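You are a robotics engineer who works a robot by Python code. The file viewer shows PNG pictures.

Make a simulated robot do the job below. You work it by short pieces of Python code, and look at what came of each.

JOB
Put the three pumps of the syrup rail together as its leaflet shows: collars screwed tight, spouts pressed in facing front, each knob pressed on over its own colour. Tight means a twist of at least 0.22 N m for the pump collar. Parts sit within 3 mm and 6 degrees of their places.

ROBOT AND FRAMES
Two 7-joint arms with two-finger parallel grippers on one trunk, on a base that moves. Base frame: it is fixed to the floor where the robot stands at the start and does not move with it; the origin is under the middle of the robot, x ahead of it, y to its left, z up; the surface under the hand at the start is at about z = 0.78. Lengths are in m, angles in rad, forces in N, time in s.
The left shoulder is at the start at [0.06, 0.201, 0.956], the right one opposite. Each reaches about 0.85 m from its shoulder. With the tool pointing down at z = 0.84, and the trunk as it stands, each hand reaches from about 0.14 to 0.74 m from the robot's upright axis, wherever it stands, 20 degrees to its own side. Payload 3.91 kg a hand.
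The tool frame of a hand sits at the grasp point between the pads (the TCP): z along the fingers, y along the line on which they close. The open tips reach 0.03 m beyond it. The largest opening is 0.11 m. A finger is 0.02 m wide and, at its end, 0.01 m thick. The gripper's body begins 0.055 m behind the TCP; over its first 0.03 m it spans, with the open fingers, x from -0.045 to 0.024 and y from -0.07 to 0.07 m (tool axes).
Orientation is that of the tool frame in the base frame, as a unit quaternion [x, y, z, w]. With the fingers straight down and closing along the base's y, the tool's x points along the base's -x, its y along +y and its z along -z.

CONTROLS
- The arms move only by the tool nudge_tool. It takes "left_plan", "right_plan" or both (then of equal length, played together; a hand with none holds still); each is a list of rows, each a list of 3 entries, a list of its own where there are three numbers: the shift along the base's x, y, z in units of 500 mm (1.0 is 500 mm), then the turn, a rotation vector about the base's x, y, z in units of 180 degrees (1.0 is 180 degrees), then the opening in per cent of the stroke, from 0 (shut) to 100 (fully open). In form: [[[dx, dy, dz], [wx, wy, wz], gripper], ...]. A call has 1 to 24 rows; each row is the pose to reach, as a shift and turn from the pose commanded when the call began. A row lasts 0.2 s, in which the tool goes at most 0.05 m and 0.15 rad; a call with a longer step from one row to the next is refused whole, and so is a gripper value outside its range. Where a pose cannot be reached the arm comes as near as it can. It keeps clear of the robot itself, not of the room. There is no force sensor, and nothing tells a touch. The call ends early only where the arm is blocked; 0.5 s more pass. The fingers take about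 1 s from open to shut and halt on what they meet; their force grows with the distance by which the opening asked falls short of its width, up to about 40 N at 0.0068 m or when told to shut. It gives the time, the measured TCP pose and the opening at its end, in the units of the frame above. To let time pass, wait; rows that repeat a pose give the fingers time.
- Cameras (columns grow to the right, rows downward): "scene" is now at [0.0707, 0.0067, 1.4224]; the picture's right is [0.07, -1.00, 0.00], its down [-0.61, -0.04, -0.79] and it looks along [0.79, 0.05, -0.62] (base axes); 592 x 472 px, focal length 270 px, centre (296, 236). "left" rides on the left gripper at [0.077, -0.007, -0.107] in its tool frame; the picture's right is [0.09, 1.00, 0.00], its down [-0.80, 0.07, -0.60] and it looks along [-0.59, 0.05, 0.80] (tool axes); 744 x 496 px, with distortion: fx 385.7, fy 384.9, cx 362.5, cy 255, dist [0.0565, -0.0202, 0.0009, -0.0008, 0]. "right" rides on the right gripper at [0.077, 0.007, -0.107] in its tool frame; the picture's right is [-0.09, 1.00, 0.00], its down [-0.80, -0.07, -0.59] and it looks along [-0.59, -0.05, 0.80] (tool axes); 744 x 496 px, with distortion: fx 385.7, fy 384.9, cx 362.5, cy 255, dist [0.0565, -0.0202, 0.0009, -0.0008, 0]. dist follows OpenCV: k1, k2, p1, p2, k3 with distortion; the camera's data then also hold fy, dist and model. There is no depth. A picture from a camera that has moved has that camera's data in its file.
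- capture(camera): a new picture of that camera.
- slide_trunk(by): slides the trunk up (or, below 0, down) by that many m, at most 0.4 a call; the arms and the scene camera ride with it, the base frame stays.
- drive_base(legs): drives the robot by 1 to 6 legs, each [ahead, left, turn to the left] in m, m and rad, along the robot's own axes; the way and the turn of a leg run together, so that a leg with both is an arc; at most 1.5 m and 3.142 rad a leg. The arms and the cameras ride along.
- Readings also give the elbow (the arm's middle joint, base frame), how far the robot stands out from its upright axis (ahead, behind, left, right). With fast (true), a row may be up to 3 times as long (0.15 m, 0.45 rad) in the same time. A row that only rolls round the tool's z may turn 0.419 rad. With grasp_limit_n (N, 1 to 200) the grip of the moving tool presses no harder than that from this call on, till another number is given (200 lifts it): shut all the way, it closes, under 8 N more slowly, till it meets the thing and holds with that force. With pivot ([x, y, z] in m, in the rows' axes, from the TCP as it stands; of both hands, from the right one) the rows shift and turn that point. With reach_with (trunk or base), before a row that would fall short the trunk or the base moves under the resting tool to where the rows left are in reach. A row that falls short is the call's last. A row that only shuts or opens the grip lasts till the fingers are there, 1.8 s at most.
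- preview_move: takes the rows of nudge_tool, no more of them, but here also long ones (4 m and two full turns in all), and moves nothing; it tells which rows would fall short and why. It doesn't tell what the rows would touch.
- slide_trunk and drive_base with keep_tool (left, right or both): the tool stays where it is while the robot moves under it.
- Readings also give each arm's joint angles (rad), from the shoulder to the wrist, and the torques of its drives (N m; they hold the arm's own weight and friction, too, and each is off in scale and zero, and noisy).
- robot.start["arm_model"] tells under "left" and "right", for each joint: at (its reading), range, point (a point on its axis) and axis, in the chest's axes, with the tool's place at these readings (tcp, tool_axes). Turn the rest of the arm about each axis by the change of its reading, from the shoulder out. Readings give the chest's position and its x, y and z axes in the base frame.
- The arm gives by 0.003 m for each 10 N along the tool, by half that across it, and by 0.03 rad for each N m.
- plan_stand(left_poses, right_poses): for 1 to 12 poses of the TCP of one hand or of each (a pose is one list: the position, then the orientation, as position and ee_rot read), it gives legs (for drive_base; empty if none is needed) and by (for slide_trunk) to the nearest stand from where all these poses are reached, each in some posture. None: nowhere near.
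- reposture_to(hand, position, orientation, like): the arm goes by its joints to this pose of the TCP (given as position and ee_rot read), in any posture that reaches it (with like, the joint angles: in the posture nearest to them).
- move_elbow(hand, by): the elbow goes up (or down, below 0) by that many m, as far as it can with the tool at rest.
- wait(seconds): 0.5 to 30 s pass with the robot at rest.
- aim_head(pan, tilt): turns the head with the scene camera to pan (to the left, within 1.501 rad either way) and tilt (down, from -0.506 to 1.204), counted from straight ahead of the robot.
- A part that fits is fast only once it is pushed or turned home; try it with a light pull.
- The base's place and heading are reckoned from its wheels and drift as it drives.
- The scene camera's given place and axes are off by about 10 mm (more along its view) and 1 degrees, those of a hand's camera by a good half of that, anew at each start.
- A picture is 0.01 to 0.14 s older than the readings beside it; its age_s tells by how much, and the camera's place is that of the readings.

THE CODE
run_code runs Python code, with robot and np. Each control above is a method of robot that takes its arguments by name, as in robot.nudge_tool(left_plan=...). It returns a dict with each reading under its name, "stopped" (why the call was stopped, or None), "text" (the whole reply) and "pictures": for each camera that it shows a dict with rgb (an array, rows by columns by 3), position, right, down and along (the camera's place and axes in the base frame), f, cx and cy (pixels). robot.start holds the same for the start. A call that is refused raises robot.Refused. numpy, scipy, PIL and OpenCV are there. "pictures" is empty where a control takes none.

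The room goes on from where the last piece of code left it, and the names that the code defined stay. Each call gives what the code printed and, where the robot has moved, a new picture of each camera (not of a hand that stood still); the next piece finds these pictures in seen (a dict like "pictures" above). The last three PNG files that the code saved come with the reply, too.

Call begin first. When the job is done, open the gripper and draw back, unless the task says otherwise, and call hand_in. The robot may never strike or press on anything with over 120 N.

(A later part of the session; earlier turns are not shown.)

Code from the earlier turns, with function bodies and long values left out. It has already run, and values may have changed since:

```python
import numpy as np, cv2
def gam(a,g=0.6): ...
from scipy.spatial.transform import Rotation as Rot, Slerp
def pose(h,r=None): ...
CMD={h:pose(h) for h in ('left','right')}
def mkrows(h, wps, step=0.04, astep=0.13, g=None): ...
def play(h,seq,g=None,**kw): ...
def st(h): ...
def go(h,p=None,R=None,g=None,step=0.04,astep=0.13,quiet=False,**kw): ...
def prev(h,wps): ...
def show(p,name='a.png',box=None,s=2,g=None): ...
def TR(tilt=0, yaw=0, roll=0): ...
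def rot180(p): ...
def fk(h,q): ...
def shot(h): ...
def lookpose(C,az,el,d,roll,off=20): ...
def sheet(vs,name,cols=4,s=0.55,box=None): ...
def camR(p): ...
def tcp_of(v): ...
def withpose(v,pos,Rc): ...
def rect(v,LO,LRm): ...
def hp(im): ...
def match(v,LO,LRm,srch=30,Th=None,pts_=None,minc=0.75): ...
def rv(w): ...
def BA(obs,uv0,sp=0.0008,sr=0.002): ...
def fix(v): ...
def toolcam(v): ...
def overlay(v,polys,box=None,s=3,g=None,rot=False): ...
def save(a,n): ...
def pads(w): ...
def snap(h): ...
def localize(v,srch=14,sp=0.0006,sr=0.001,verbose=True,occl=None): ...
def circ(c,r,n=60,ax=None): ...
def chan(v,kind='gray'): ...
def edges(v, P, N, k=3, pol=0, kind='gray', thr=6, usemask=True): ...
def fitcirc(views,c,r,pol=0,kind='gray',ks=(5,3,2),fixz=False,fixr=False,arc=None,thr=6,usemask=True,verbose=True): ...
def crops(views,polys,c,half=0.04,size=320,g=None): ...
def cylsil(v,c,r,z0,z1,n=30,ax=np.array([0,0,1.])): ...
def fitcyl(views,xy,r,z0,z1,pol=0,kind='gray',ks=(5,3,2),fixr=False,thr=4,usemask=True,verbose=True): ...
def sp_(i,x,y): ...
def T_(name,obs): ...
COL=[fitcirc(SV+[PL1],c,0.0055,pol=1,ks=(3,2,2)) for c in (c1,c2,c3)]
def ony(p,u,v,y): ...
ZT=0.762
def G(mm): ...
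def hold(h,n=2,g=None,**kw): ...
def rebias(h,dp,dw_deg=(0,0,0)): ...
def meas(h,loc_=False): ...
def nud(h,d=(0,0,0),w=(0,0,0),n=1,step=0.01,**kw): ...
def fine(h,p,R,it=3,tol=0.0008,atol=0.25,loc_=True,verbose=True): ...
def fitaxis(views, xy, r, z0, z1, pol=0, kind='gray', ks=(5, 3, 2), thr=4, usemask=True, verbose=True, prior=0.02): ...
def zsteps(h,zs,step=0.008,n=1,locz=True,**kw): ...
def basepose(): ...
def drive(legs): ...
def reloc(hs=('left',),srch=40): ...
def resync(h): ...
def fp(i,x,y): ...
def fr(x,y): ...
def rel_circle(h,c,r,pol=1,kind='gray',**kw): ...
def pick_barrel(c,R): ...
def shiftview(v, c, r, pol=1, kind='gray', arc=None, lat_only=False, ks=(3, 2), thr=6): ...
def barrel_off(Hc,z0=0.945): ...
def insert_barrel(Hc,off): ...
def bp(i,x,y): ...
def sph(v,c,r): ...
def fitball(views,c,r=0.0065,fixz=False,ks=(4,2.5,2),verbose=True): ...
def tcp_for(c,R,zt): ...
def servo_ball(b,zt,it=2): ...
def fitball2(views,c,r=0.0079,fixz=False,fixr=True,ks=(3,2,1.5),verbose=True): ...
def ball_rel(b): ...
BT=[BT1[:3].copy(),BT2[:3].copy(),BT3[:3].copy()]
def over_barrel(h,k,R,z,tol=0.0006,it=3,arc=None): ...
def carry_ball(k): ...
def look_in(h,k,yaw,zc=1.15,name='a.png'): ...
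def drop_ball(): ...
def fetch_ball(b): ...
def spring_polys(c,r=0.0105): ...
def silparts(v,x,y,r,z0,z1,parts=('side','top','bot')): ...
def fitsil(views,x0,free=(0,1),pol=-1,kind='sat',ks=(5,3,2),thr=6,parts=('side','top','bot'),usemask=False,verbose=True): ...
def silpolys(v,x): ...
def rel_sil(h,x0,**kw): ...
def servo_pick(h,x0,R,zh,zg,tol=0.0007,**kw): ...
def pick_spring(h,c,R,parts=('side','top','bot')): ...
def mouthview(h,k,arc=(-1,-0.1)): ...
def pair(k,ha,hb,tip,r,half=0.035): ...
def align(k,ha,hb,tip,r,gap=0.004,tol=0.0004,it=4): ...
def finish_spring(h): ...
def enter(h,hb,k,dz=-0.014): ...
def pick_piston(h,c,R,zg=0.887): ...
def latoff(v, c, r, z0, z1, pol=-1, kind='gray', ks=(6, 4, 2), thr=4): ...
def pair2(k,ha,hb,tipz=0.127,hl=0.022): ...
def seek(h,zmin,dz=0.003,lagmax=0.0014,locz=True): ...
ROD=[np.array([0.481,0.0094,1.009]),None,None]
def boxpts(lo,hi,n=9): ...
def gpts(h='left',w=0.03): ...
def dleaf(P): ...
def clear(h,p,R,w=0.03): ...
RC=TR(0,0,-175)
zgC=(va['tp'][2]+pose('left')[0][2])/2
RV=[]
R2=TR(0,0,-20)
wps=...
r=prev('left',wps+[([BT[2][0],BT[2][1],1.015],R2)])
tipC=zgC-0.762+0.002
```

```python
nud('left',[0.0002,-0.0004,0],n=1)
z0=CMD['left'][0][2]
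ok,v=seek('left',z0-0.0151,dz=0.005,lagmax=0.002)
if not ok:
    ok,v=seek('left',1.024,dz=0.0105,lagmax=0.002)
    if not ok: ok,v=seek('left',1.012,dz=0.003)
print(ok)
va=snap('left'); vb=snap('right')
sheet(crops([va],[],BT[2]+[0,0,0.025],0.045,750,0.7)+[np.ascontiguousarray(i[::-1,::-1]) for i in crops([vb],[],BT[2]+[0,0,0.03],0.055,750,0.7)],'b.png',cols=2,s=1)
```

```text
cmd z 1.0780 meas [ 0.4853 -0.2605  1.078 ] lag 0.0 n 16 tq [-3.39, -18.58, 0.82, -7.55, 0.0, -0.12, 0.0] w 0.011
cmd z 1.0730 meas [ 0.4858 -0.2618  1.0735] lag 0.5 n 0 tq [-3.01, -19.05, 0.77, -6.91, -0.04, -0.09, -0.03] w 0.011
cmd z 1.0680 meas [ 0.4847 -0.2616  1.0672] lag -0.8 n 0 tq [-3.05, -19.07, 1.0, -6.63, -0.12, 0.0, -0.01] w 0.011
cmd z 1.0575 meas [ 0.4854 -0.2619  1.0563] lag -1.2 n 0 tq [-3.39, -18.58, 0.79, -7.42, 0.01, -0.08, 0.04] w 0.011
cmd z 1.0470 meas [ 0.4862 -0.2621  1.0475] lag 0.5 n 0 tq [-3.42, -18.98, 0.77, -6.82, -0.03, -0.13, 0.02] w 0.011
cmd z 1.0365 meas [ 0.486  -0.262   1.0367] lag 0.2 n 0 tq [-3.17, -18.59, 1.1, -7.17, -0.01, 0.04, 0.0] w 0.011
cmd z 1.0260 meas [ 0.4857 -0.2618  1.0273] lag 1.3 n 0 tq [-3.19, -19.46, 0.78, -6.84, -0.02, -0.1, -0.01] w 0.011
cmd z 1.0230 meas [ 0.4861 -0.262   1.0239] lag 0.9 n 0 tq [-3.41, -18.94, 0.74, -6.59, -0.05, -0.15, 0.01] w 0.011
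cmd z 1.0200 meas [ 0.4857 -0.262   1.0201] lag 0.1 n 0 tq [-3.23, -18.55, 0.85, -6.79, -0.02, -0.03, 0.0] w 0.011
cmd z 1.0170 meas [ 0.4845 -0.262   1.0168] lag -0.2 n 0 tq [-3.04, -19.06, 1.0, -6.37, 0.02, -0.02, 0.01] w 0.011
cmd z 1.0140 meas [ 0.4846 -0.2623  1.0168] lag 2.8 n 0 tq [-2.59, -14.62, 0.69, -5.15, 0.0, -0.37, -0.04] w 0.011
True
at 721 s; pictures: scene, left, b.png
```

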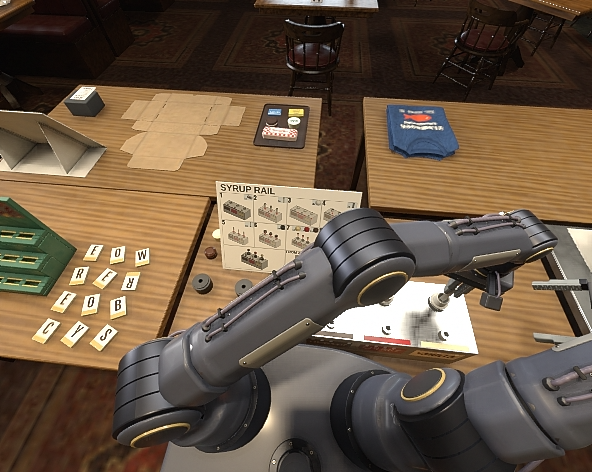

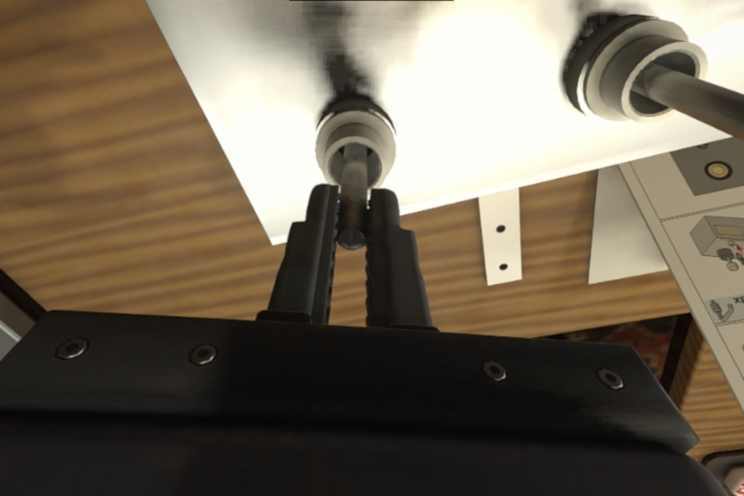

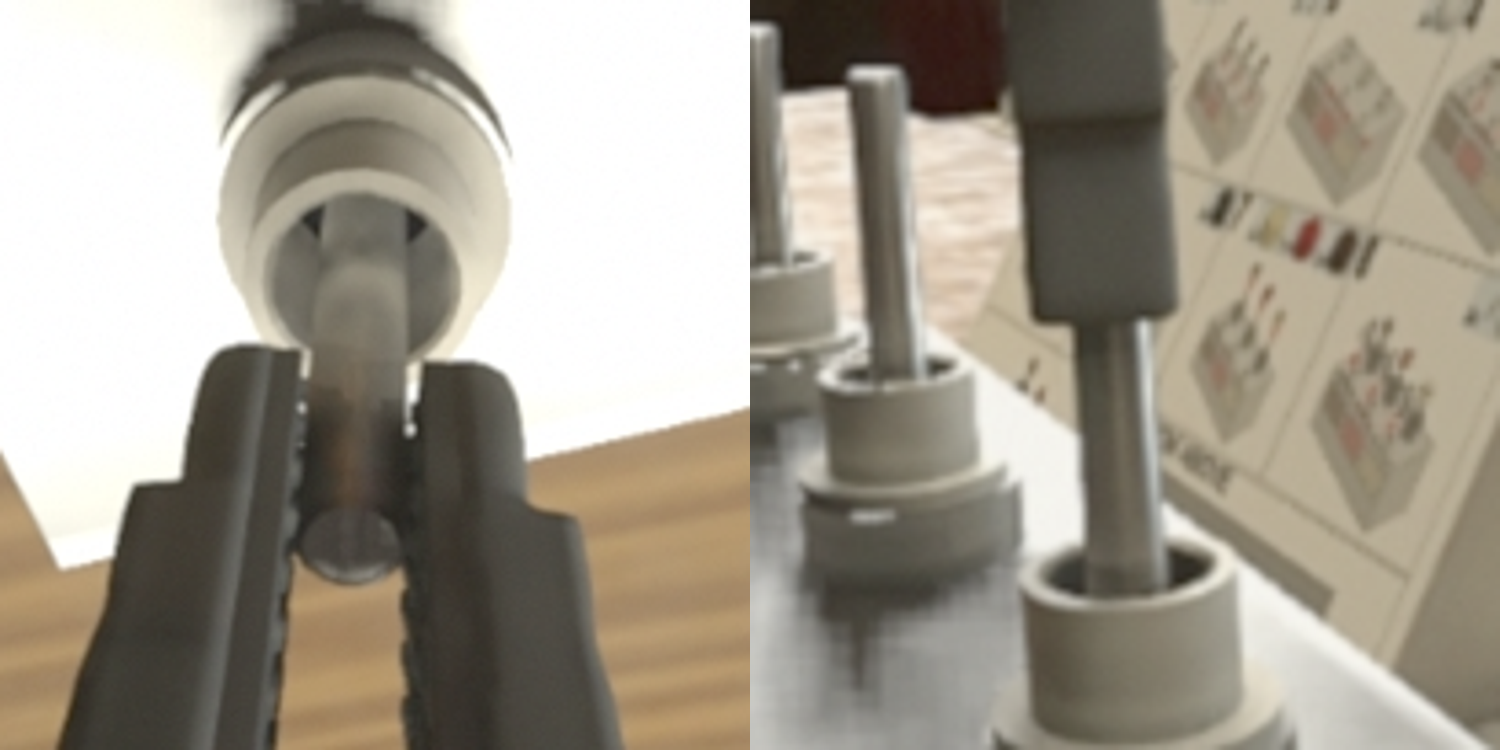

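```python
nud('left',[0,0,0.0025],n=1)
hold('left',3,g=G(36)); nud('left',[0,0,0.072],step=0.02,n=1); st('left')
va=localize(snap('left')); vb=localize(snap('right'))
xr=fitaxis([va,vb],BT[2][:2],0.006,0.955,1.003,usemask=False)
top=np.array([xr[0]+xr[2]*0.054,xr[1]+xr[3]*0.054,1.009]); ROD[2]=top; print(ROD)
sheet(crops([va],[circ(top,0.006)],BT[2]+[0,0,0.035],0.045,750,0.7)+[np.ascontiguousarray(i[::-1,::-1]) for i in crops([vb],[circ(t,0.006) for t in ROD],BT[2]+[0,0,0.03],0.075,750,0.7)],'b.png',cols=2,s=1)
play('left',mkrows('left',[([0.50,-0.22,1.13],R2),([0.56,0.10,1.12],TR(10,0,0)),([0.57,0.20,1.02],TR(25,0,0))],0.03),g=100); hold('left',1); st('left')
v=snap('left'); show(rot180(v),'a.png',box=(100,130,744,496),s=2.4)
```

```text
left p [ 0.486  -0.2617  1.0905] err mm [-0.1 -1.8  2. ] deg [-0.   0.2 -0.1] w 0.0362 q [-1.119, 1.304, -0.007, 0.689, -0.141, 1.466, 0.796] tq [-3.46, -18.07, 0.92, -7.1, -0.03, 0.1, -0.08]
loc n 19 d mm [ 0.1   1.08 -0.28] deg [ 0.02 -0.02  0.01] res 0.09
loc n 17 d mm [-0.21  0.14 -0.01] deg [0.01 0.   0.01] res 0.08
axis xy [ 0.485  -0.2609] tilt deg [-0.27  0.19] dia 11.67 [(35, 0.08), (29, 0.14), (40, 0.08), (9, 2.17)]
[array([0.481 , 0.0094, 1.009 ]), array([ 0.483 , -0.1259,  1.009 ]), array([ 0.4847, -0.2607,  1.009 ])]
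left p [0.5709 0.1982 1.0182] err mm [ 0.9 -1.8 -1.8] deg [ 0.1 -0.   0.1] w 0.1099 q [-0.845, 0.496, -0.625, 2.238, -0.792, 0.229, 0.993] tq [-2.88, -6.27, 0.72, -4.78, -0.02, -0.38, -0.04]
at 728 s; pictures: scene, left, b.png, a.png
```

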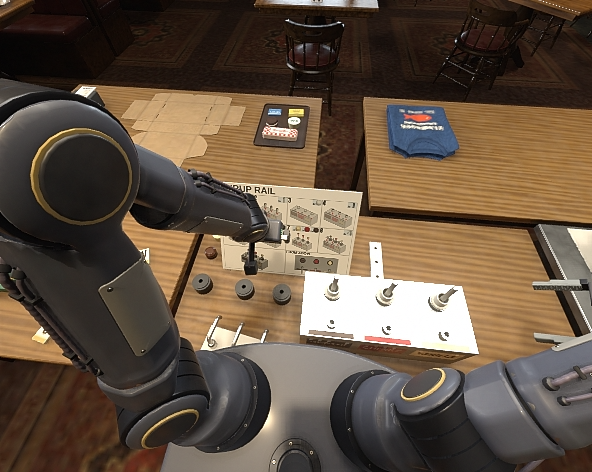

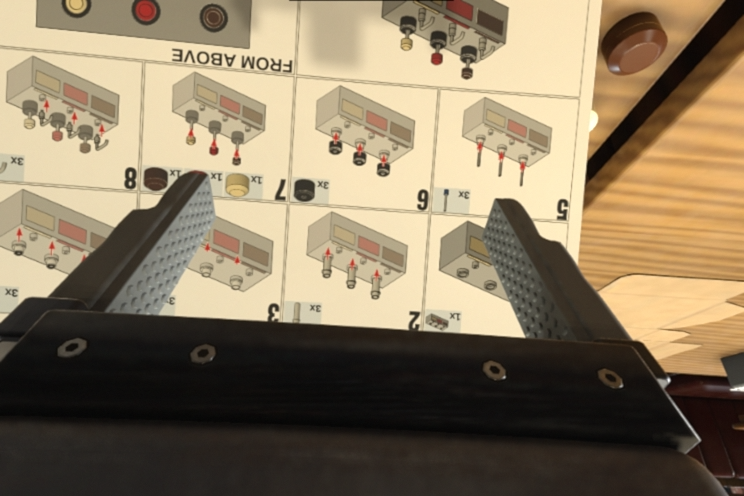

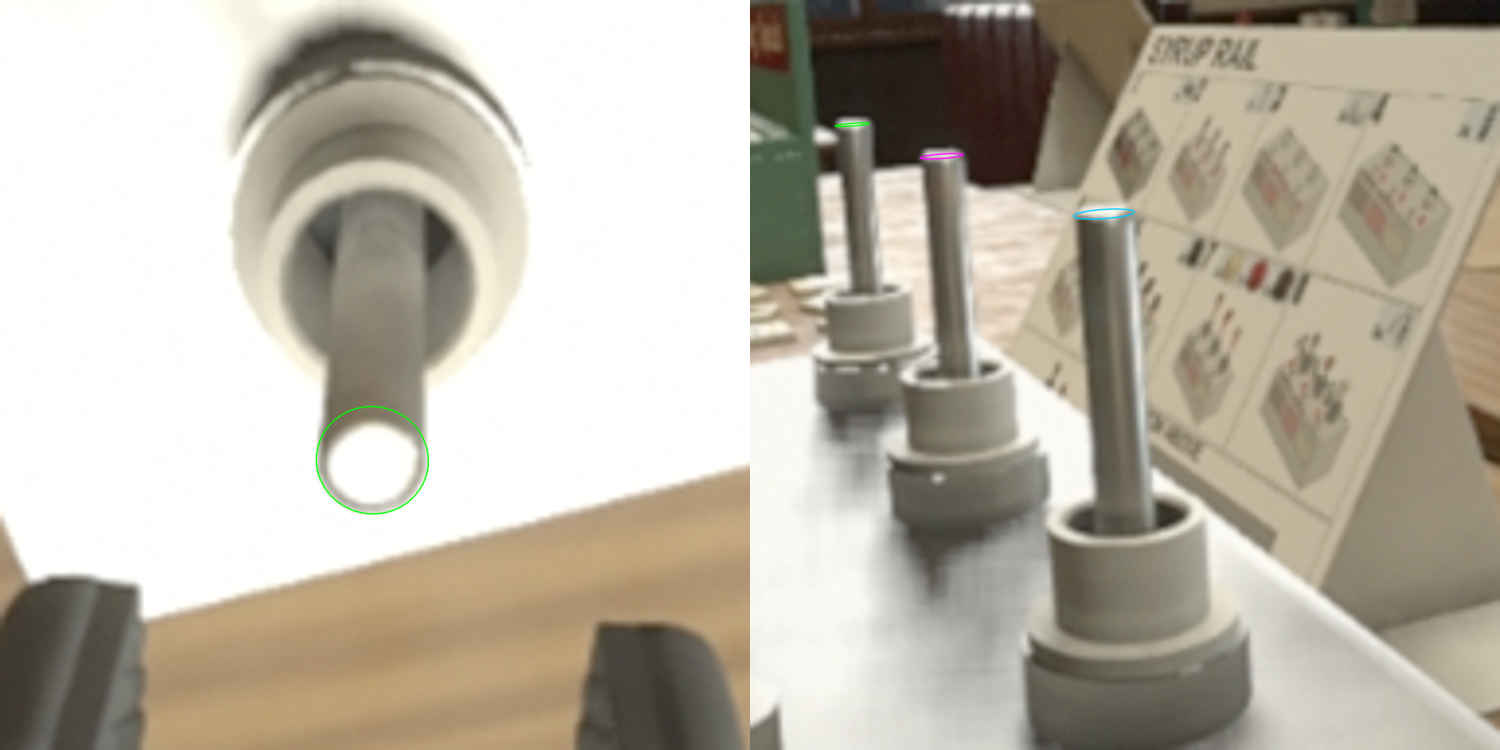

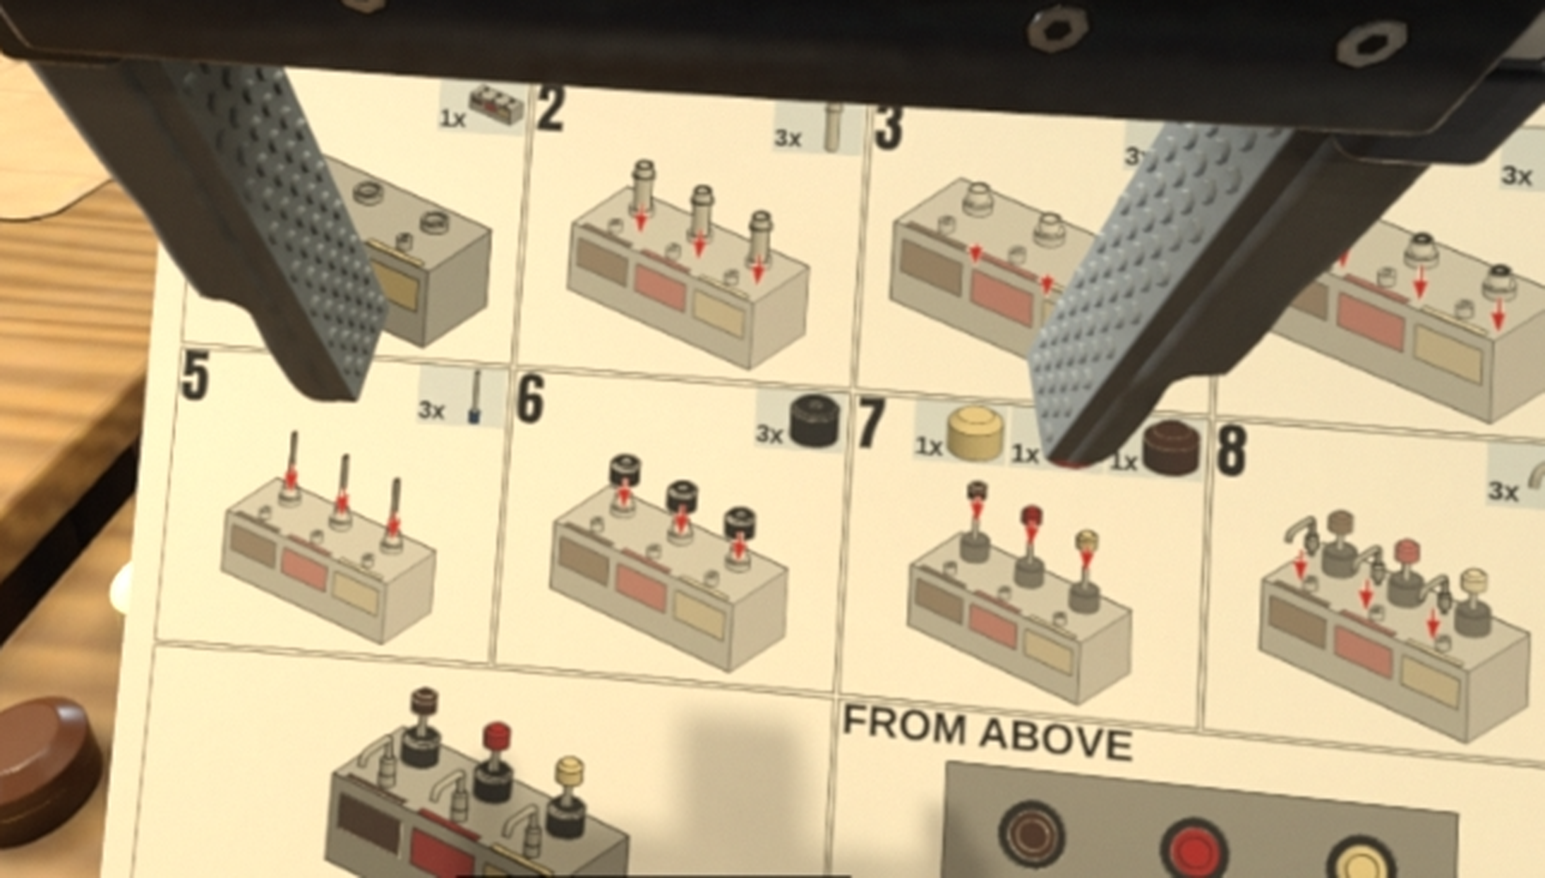

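```python
R0=TR(0,0,-10)
go('left',[0.53,0.25,1.0],TR(0,0,-10),g=G(80),quiet=True); resync('left')
go('left',[COL[1][0],COL[1][1],0.87],R0,step=0.025); hold('left',1)
d,v,x=rel_circle('left',[COL[1][0],COL[1][1],0.8018],0.0062,pol=1,ks=(6,4,2))
save(overlay(v,[circ(x[:3],x[3]),circ(x[:3],0.0235),circ([x[0],x[1],0.797],0.0285),circ([x[0],x[1],ZT],0.0285)],(230,30,490,290),4,0.6),'b.png')
go('right',[0.44,-0.42,1.10],TR(47,72),quiet=True); go('right',[0.43,-0.17,1.10],TR(47,72),quiet=True); go('right',[0.43,-0.165,1.068],TR(47,72))
```

```text
resync left [-1.1 -2.   0.1]
left p [0.5165 0.2741 0.8698] err mm [ 0.4  1.8 -0.2] deg [ 0.2 -0.1 -0.1] w 0.0796 q [-0.194, 0.81, -0.328, 2.152, -0.555, 0.225, 0.325] tq [-4.83, -11.34, 0.61, -1.53, -0.07, -0.09, 0.02]
c [0.5163 0.2713 0.8018] dia mm 12.93 [(72, 0.06)]
  rel mm [  0.3  -1.8 -68.7]
right p [ 0.4297 -0.1658  1.0661] err mm [-0.3 -0.8 -1.9] deg [-0.   0.2 -0. ] w 0.1102 q [0.485, -0.019, -0.23, 2.365, 0.588, 0.993, -2.384] tq [-1.28, -4.78, 1.11, -2.07, 0.28, 0.85, 0.05]
at 736 s; pictures: scene, right, left, b.png
```

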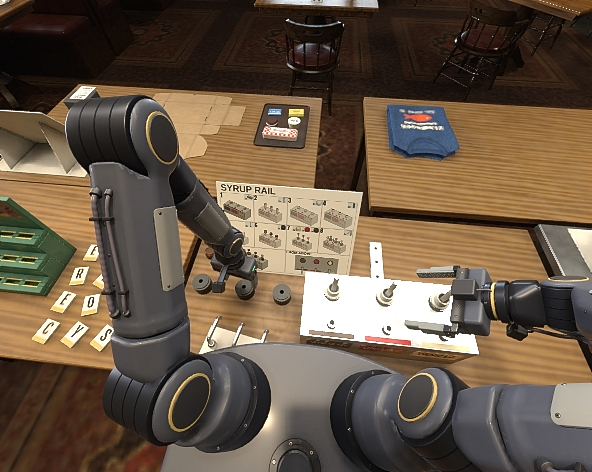

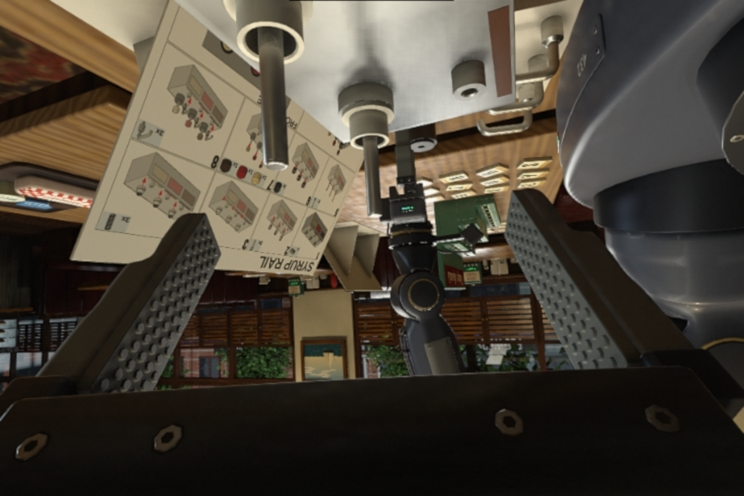

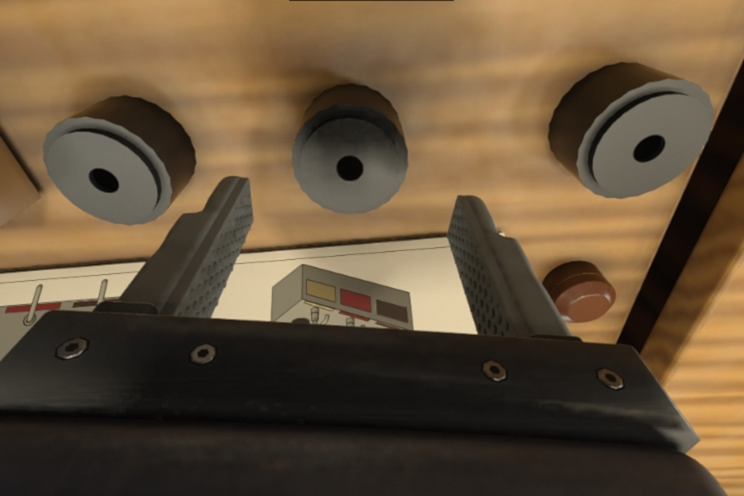

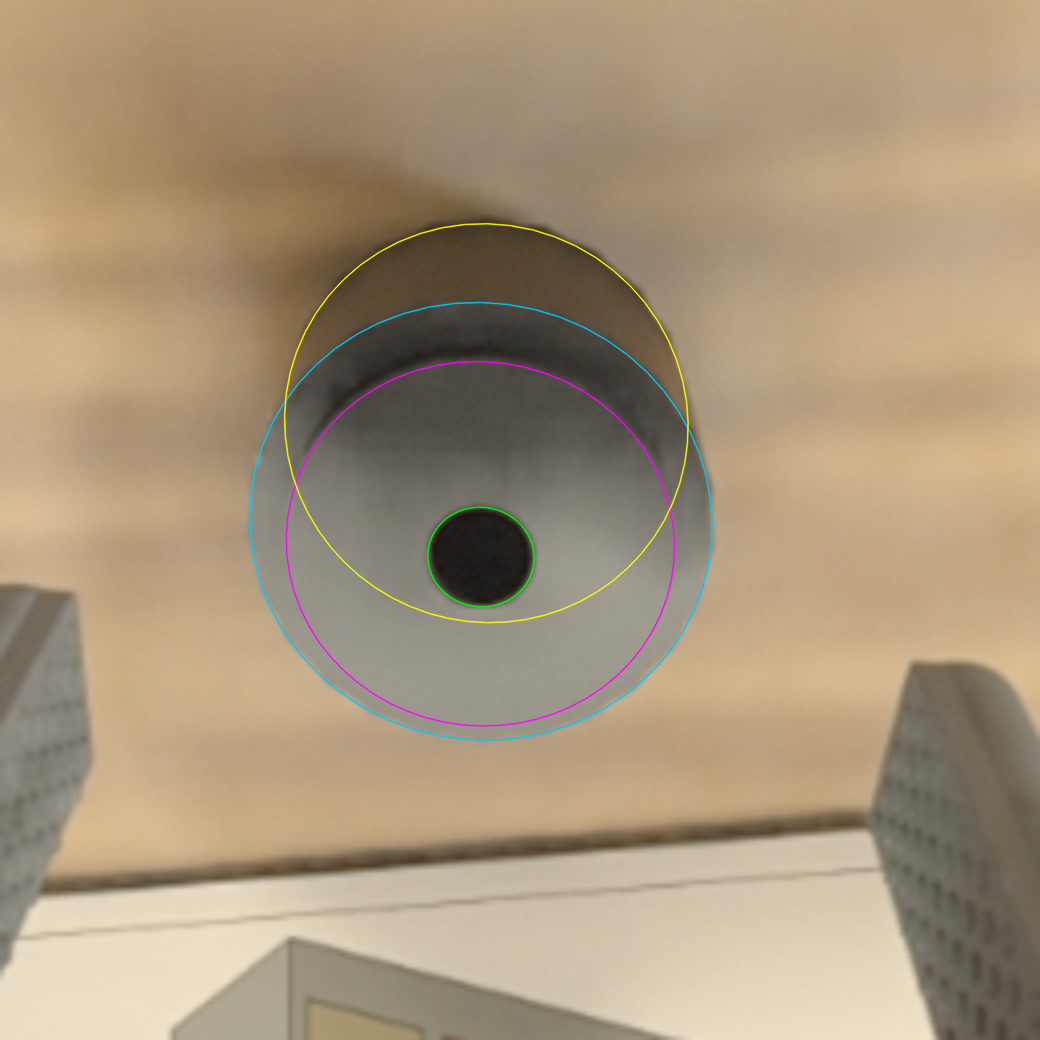

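```python
def pick_collar(h,c,zg=0.8112,tol=0.0005):
    d,v,x=rel_circle(h,[c[0],c[1],0.8018],0.0065,pol=1,ks=(6,4,2)); assert np.abs(d[:2]).max()<0.007
    nud(h,[d[0],d[1],0],n=0); nud(h,[0,0,zg-(v['tp'][2]+pose(h)[0][2])/2],step=0.012,n=2)
    for i in range(4):
        d,v,x=rel_circle(h,x[:3],0.0065,pol=1,ks=(6,4,2)); dz=zg-(v['tp'][2]+pose(h)[0][2])/2
        if (np.abs(d[:2]).max()<tol and abs(dz)<0.001) or i==3: break
        assert np.abs(d[:2]).max()<0.005
        nud(h,[0.75*d[0],0.75*d[1],0.6*dz],n=2)
    st(h); return v,x
v,x=pick_collar('left',x)
save(overlay(v,[circ(x[:3],x[3]),circ(x[:3],0.0235),circ([x[0],x[1],0.797],0.0285),circ([x[0],x[1],ZT],0.0285)],(190,60,530,340),3.5,0.6),'b.png')
```

```text
c [0.516  0.2715 0.8018] dia mm 12.93 [(72, 0.09)]
  rel mm [ -0.2  -2.  -68.6]
c [0.5162 0.2714 0.8018] dia mm 13.11 [(72, 0.1)]
  rel mm [-0.7  0.8 -8.7]
c [0.5163 0.2713 0.8018] dia mm 13.12 [(72, 0.1)]
  rel mm [-0.4  1.1 -8.3]
c [0.5164 0.2713 0.8018] dia mm 13.04 [(72, 0.12)]
  rel mm [-0.4 -0.5 -8.2]
c [0.5154 0.2713 0.8018] dia mm 13.06 [(72, 0.11)]
  rel mm [  0.1   0.  -10.2]
left p [0.5168 0.2706 0.8109] err mm [ 2.1 -0.8 -1. ] deg [ 0.2 -0.1 -0.1] w 0.0796 q [-0.188, 1.019, -0.377, 2.089, -0.552, 0.068, 0.353] tq [-4.73, -11.84, 0.31, -0.99, -0.02, -0.01, -0.01]
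at 741 s; pictures: scene, left, b.png
```

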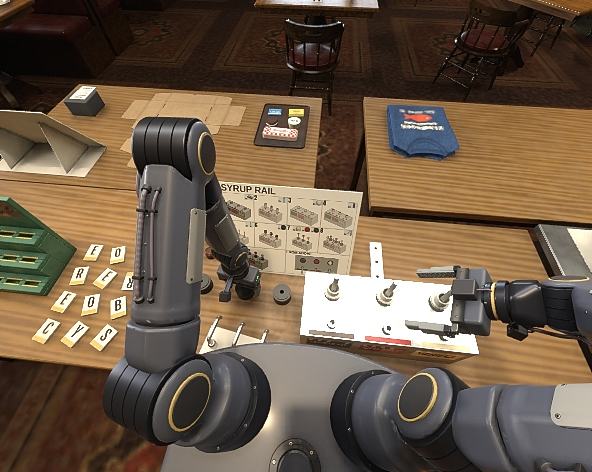

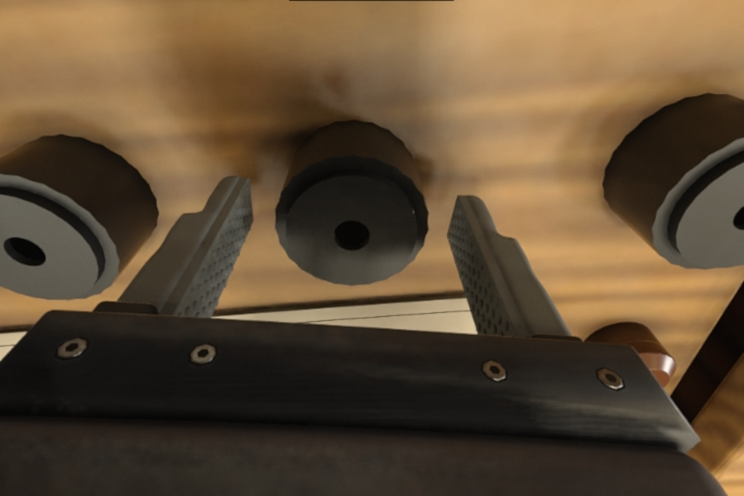

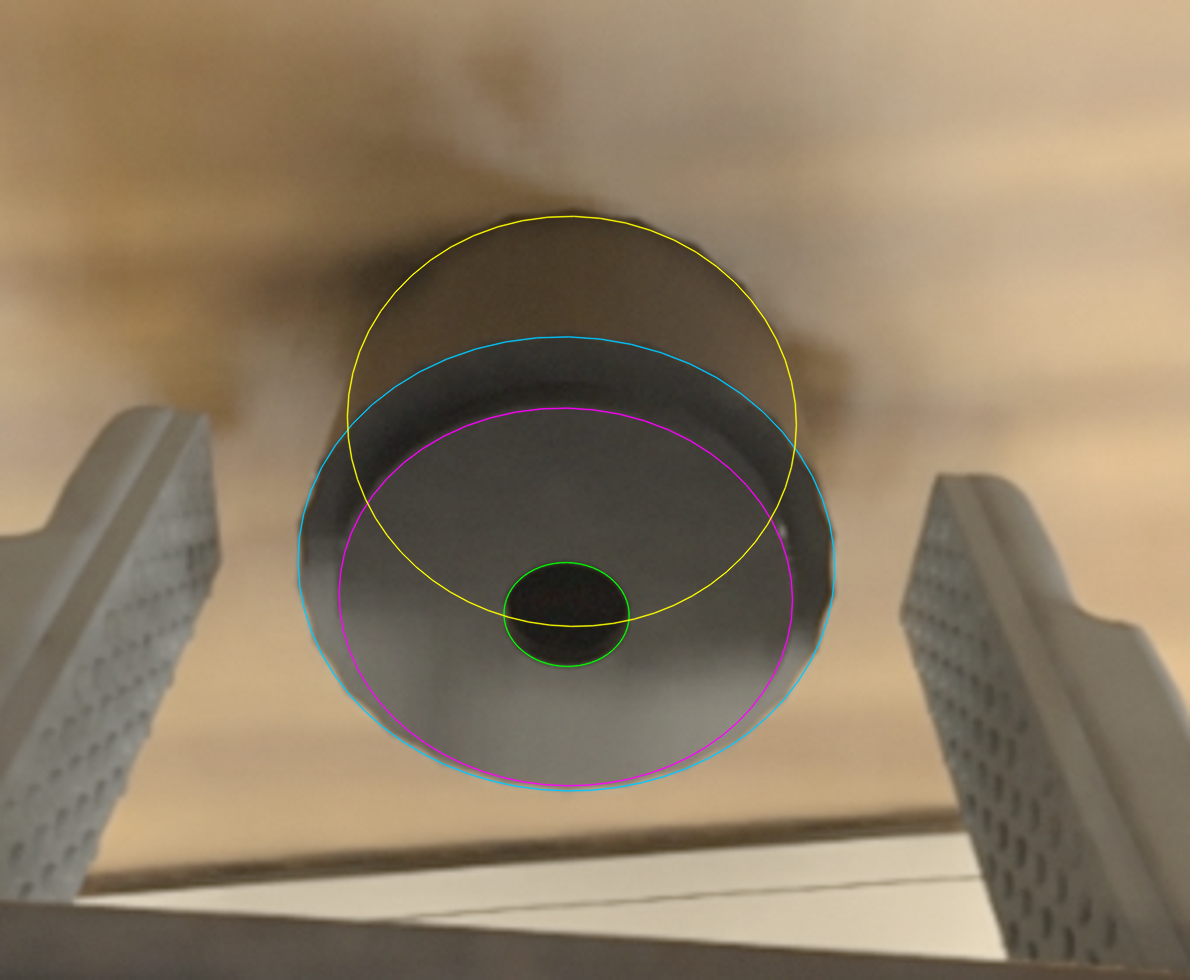

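```python
hold('left',1,g=G(64)); hold('left',3,g=0,grasp_limit_n=20); st('left'); va=snap('left'); zg=(va['tp'][2]+pose('left')[0][2])/2; print(zg)
nud('left',[0,0,0.03],step=0.008); st('left'); vb=snap('left')
sheet([gam(va['rgb'],0.6),gam(vb['rgb'],0.6)],'a.png',cols=2,s=2.6,box=(210,80,510,340))
def holetool(v,dz=0.0095):
    c=v['tp']+v['tR']@[0,0,dz]
    x=fitcirc([v],c,0.0065,pol=1,fixz=True,usemask=False,verbose=False,ks=(6,4,2),thr=3)
    t=v['tR'].T@(x[:3]-v['tp']); print('hole in tool mm',(t*1000).round(2),'dia',round(x[3]*2000,2)); return t
holetool(va); holetool(vb)
go('left',[CMD['left'][0][0],CMD['left'][0][1],1.09],None,step=0.025,quiet=True)
go('left',[ROD[0][0],ROD[0][1],1.09],TR(0,0,-15),step=0.025); hold('left',1)
va=snap('left'); holetool(va)
```

```text
left p [0.5165 0.2706 0.8109] err mm [ 1.7 -0.8 -1. ] deg [-0.1 -0.4  0.1] w 0.0571 q [-0.183, 1.018, -0.375, 2.093, -0.553, 0.056, 0.349] tq [-4.09, -11.94, 0.52, -0.51, -0.07, 0.16, -0.04]
0.8119071674292113
left p [0.5148 0.2719 0.8427] err mm [0.  0.6 0.8] deg [-0.1 -0.2 -0.1] w 0.0571 q [-0.19, 0.909, -0.354, 2.131, -0.552, 0.134, 0.333] tq [-4.56, -11.8, 1.05, -1.63, 0.07, 0.03, -0.03]
hole in tool mm [0.45 0.05 9.5 ] dia 12.97
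hole in tool mm [0.3  0.03 9.5 ] dia 12.79
left p [0.4804 0.0087 1.0902] err mm [-0.6 -0.7  0.2] deg [-0.2 -0.6  0.2] w 0.0571 q [-0.787, 0.578, 0.073, 1.82, -0.319, 1.028, 0.791] tq [-2.99, -10.38, 1.95, -5.97, 0.01, -0.1, -0.05]
hole in tool mm [0.4  0.06 9.5 ] dia 13.04
at 750 s; pictures: scene, left, a.png
```

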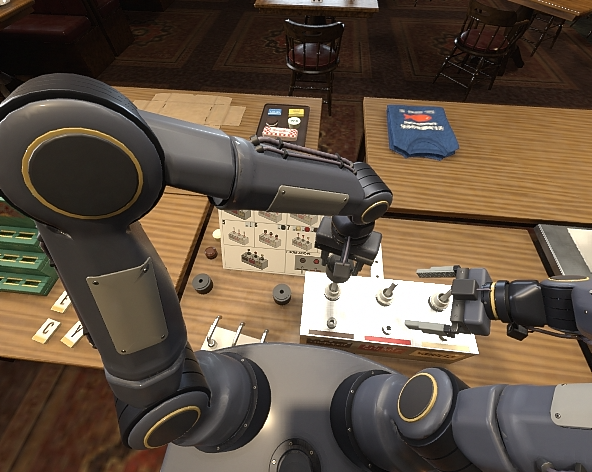

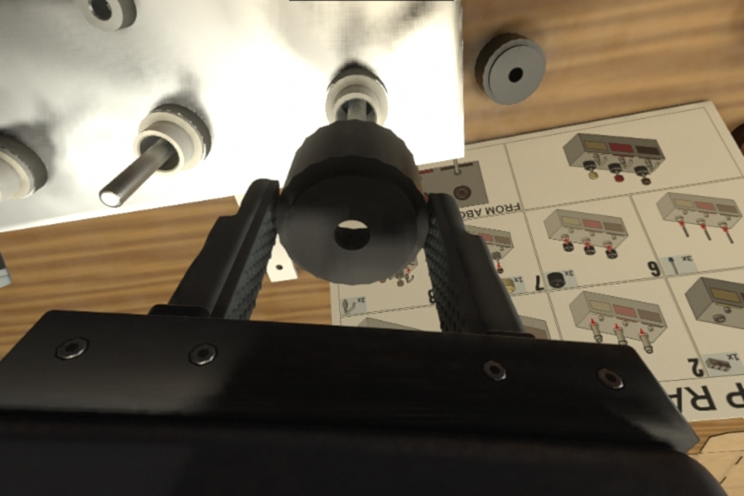

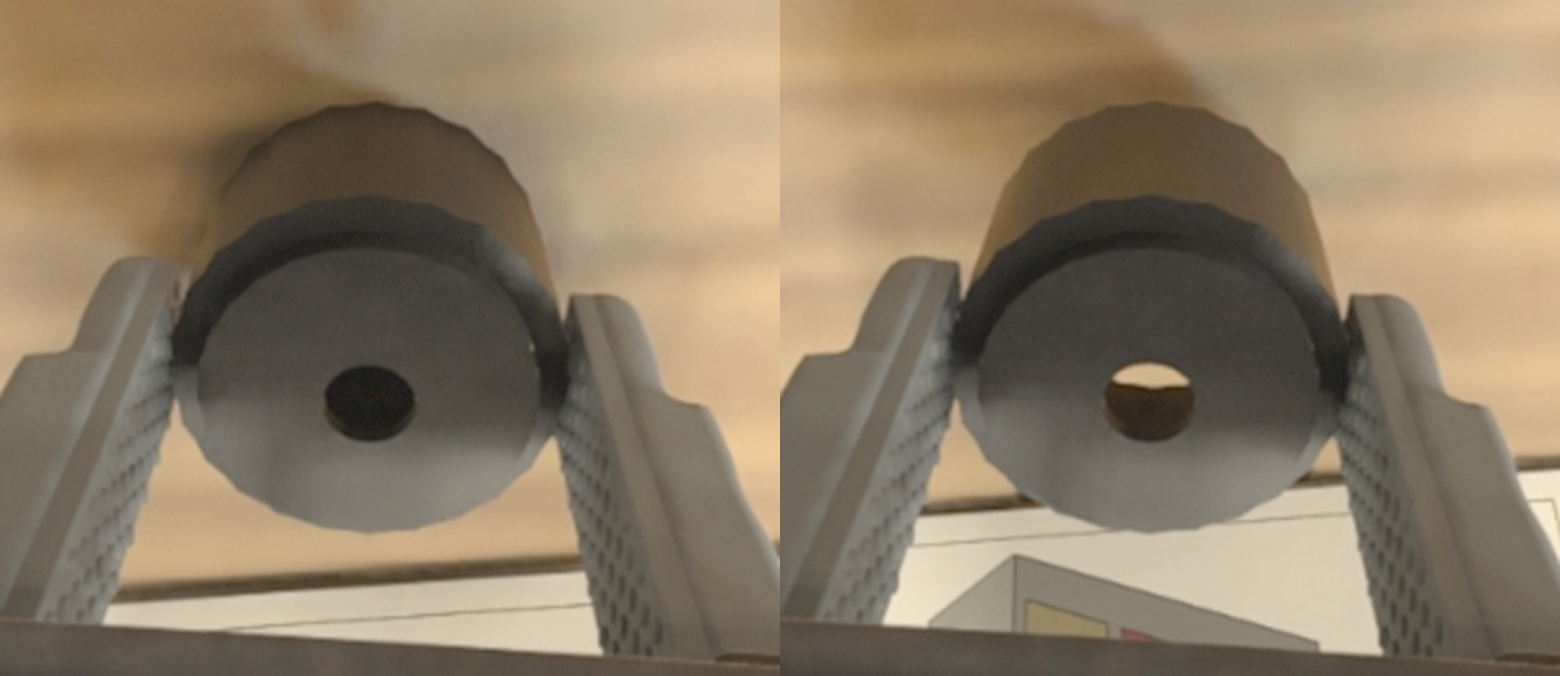

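```python
RC0=TR(0,0,-15)
v=fine('left',[ROD[0][0],ROD[0][1],1.066],RC0,it=0)
nud('left',[0,0,-0.024],step=0.008,n=1)
v=fine('left',[ROD[0][0],ROD[0][1],1.066],RC0,tol=0.0005,atol=0.2)
def side_collar(k,ztop,name='a.png',va=None):
    vb=localize(snap('right'),verbose=False)
    zb=ztop-0.04
    s1,c1,r1,n1=latoff(vb,ROD[k][:2],0.0285,zb+0.003,zb+0.017,1,'gray',ks=(7,4,2))
    z1=min(zb-0.012,1.0); z0=max(z1-0.03,0.951)
    s2,c2,r2,n2=latoff(vb,ROD[k][:2],0.0059,z0,z1,1,'gray',ks=(4,3,2))
    print('side: collar-rod lateral %.2f mm along'%((c1-c2)@s1*1000),s1.round(2),'dia',round(r1*2000,1),round(r2*2000,1),n1,n2,'rod vs model %.2f'%((c2-ROD[k][:2])@s1*1000))
    va=va or snap('left')
    sheet(crops([va],[],[*ROD[k][:2],ztop-0.02],0.04,750,0.5)+[np.ascontiguousarray(i[::-1,::-1]) for i in crops([vb],[P for P,N in cylsil(vb,[*c1,0],r1,zb,zb+0.035)]+[P for P,N in cylsil(vb,[*c2,0],r2,z0,z1)]+[circ([*c1,zb],r1)],[*ROD[k][:2],zb-0.005],0.06,750,0.6)],name,cols=2,s=1)
    return (c1-c2)@s1,s1
l,s=side_collar(0,1.056)
```

```text
fine left e mm [  0.18  -0.44 -24.65] deg [ 0.26  0.45 -0.12] n 48
 fine left e mm [-1.98 -0.09  0.21] deg [ 0.05  0.26 -0.14] n 43
 fine left e mm [-0.1   0.23 -0.05] deg [ 0.11  0.37 -0.15] n 45
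 fine left e mm [-0.07 -0.99 -0.62] deg [ 0.21 -0.25  0.41] n 40
 fine left e mm [0.61 0.64 0.43] deg [-0.36 -0.35 -0.13] n 44
side: collar-rod lateral 1.56 mm along [-0.95  0.32] dia 56.7 11.3 [30, 30] [30, 29] rod vs model -0.04
at 753 s; pictures: scene, left, a.png
```

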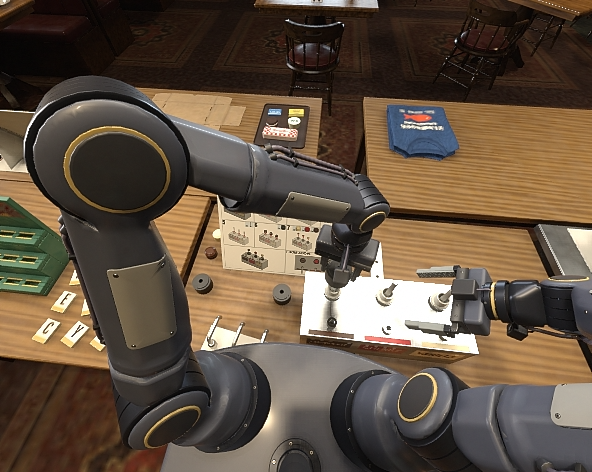

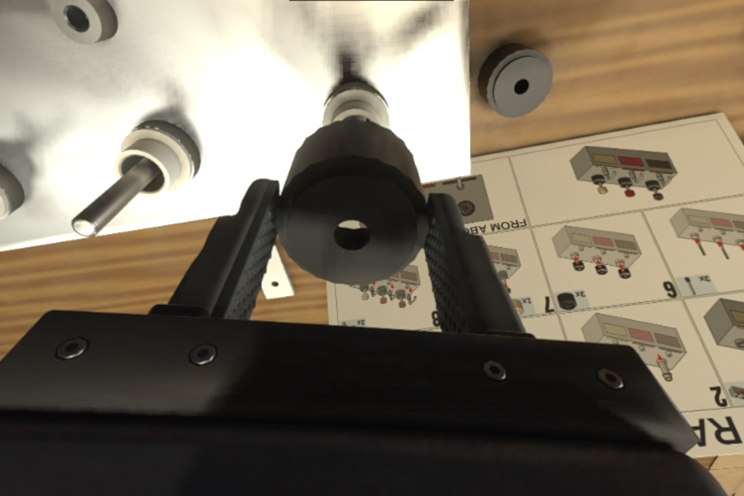

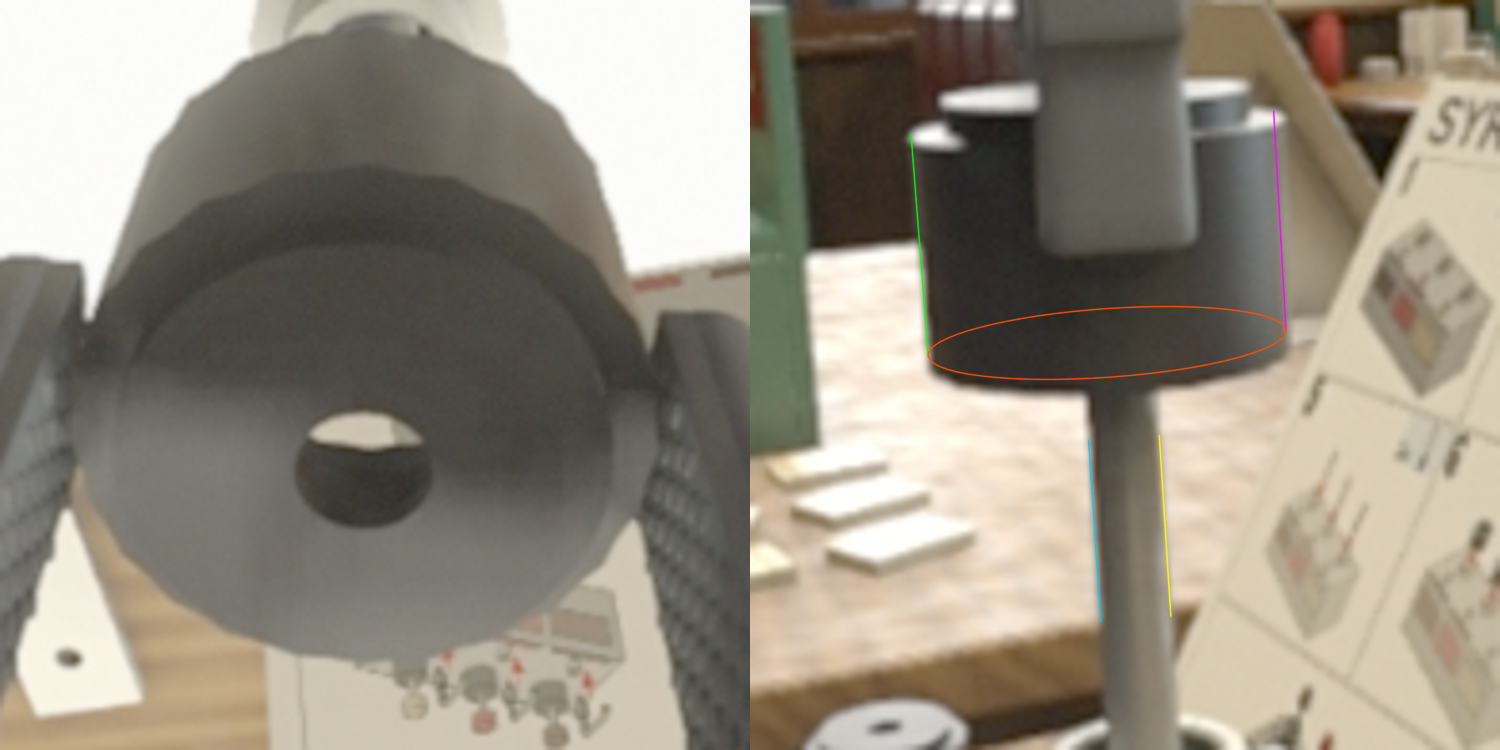

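```python
nud('left',[0.0016,0.0,0],w=[-0.2,-0.2,0],n=0)
nud('left',[0,0,-0.039],step=0.008,n=2)
pm,Rm,va=meas('left',True); print(pm.round(4),np.degrees(Rot.from_matrix(RC0@Rm.T).as_rotvec()).round(2),va.get('n'))
l,s=side_collar(0,pm[2]-0.0115,va=va)
```

```text
[0.4821 0.0097 1.0257] [ 0.04  0.11 -0.11] 26
side: collar-rod lateral -0.58 mm along [-0.95  0.32] dia 57.1 11.6 [30, 27] [14, 28] rod vs model 0.04
at 755 s; pictures: scene, left, a.png
```

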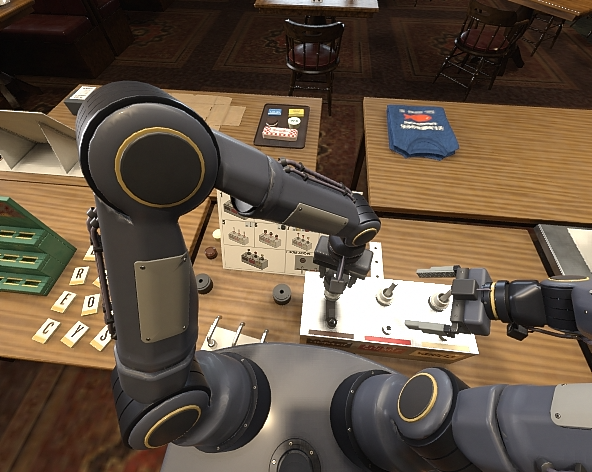

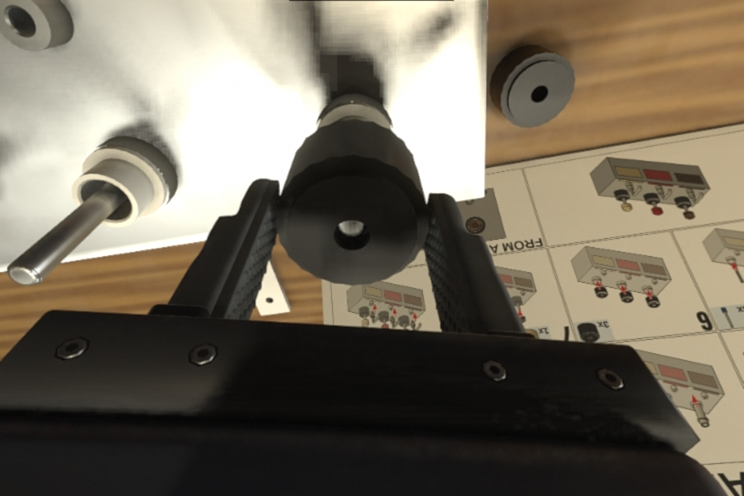

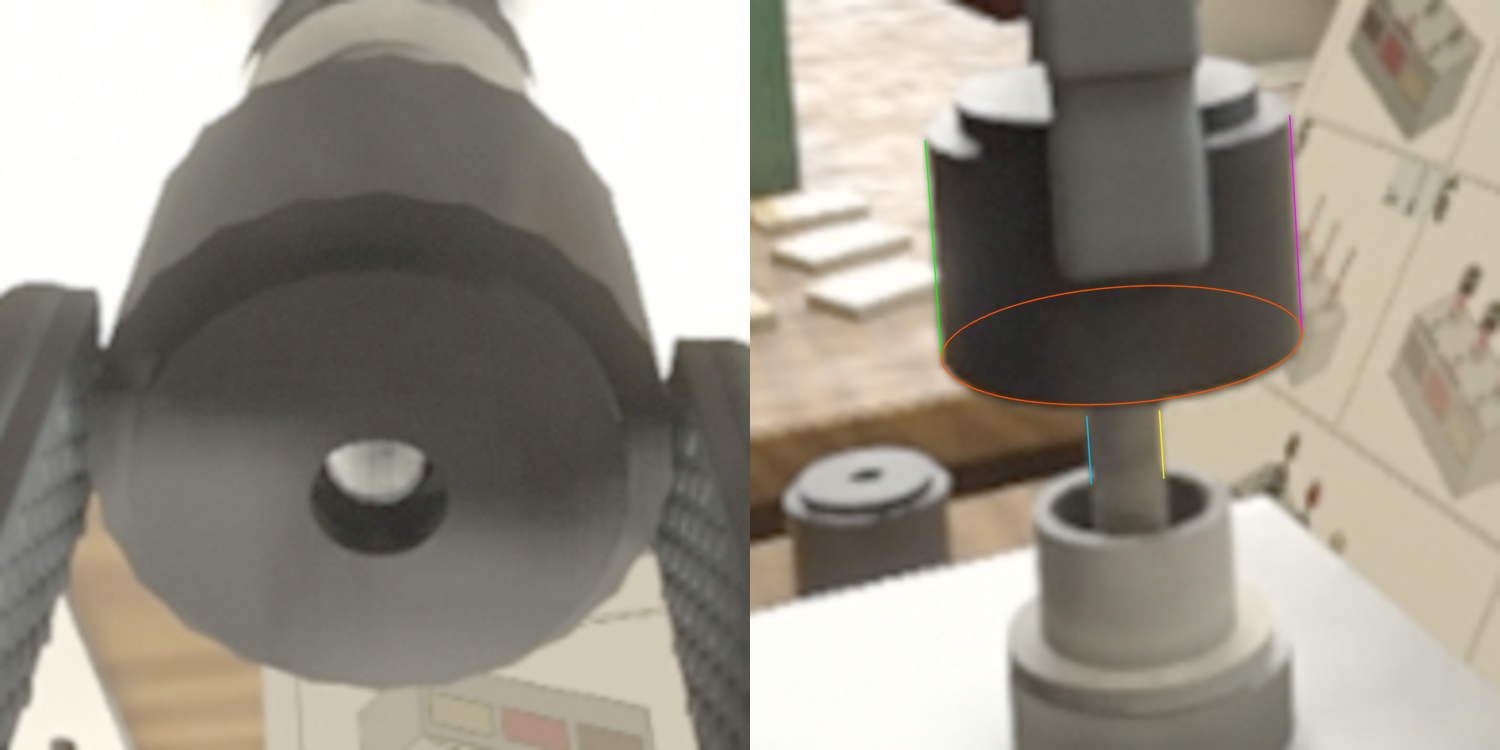

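```python
nud('left',[-0.0004,-0.0002,0],n=1)
pm,Rm,va=meas('left',True); bias=pm[2]-CMD['left'][0][2]; print('bias',bias)
z0=CMD['left'][0][2]
ok,v=seek('left',z0-0.0121,dz=0.003,lagmax=0.002+max(bias,0))
va=snap('left'); vb=snap('right')
sheet(crops([va],[],[*ROD[0][:2],0.99],0.04,750,0.5)+[np.ascontiguousarray(i[::-1,::-1]) for i in crops([vb],[],[*ROD[0][:2],0.965],0.06,750,0.6)],'a.png',cols=2,s=1)
```

```text
bias -0.0007848301570270166
cmd z 1.0236 meas [0.4811 0.0098 1.0233] lag -0.3 n 25 tq [-3.42, -10.48, 1.83, -5.56, 0.0, 0.02, 0.0] w 0.0571
cmd z 1.0206 meas [0.4821 0.0098 1.0203] lag -0.3 n 24 tq [-3.4, -11.08, 1.81, -4.69, -0.05, -0.1, 0.04] w 0.0571
cmd z 1.0176 meas [0.4816 0.0097 1.0172] lag -0.4 n 24 tq [-3.54, -11.08, 1.58, -5.01, -0.09, -0.12, 0.06] w 0.0571
cmd z 1.0146 meas [0.4812 0.0095 1.0137] lag -0.8 n 24 tq [-4.04, -11.09, 1.43, -4.96, -0.04, -0.15, 0.02] w 0.0571
at 758 s; pictures: scene, left, a.png
```

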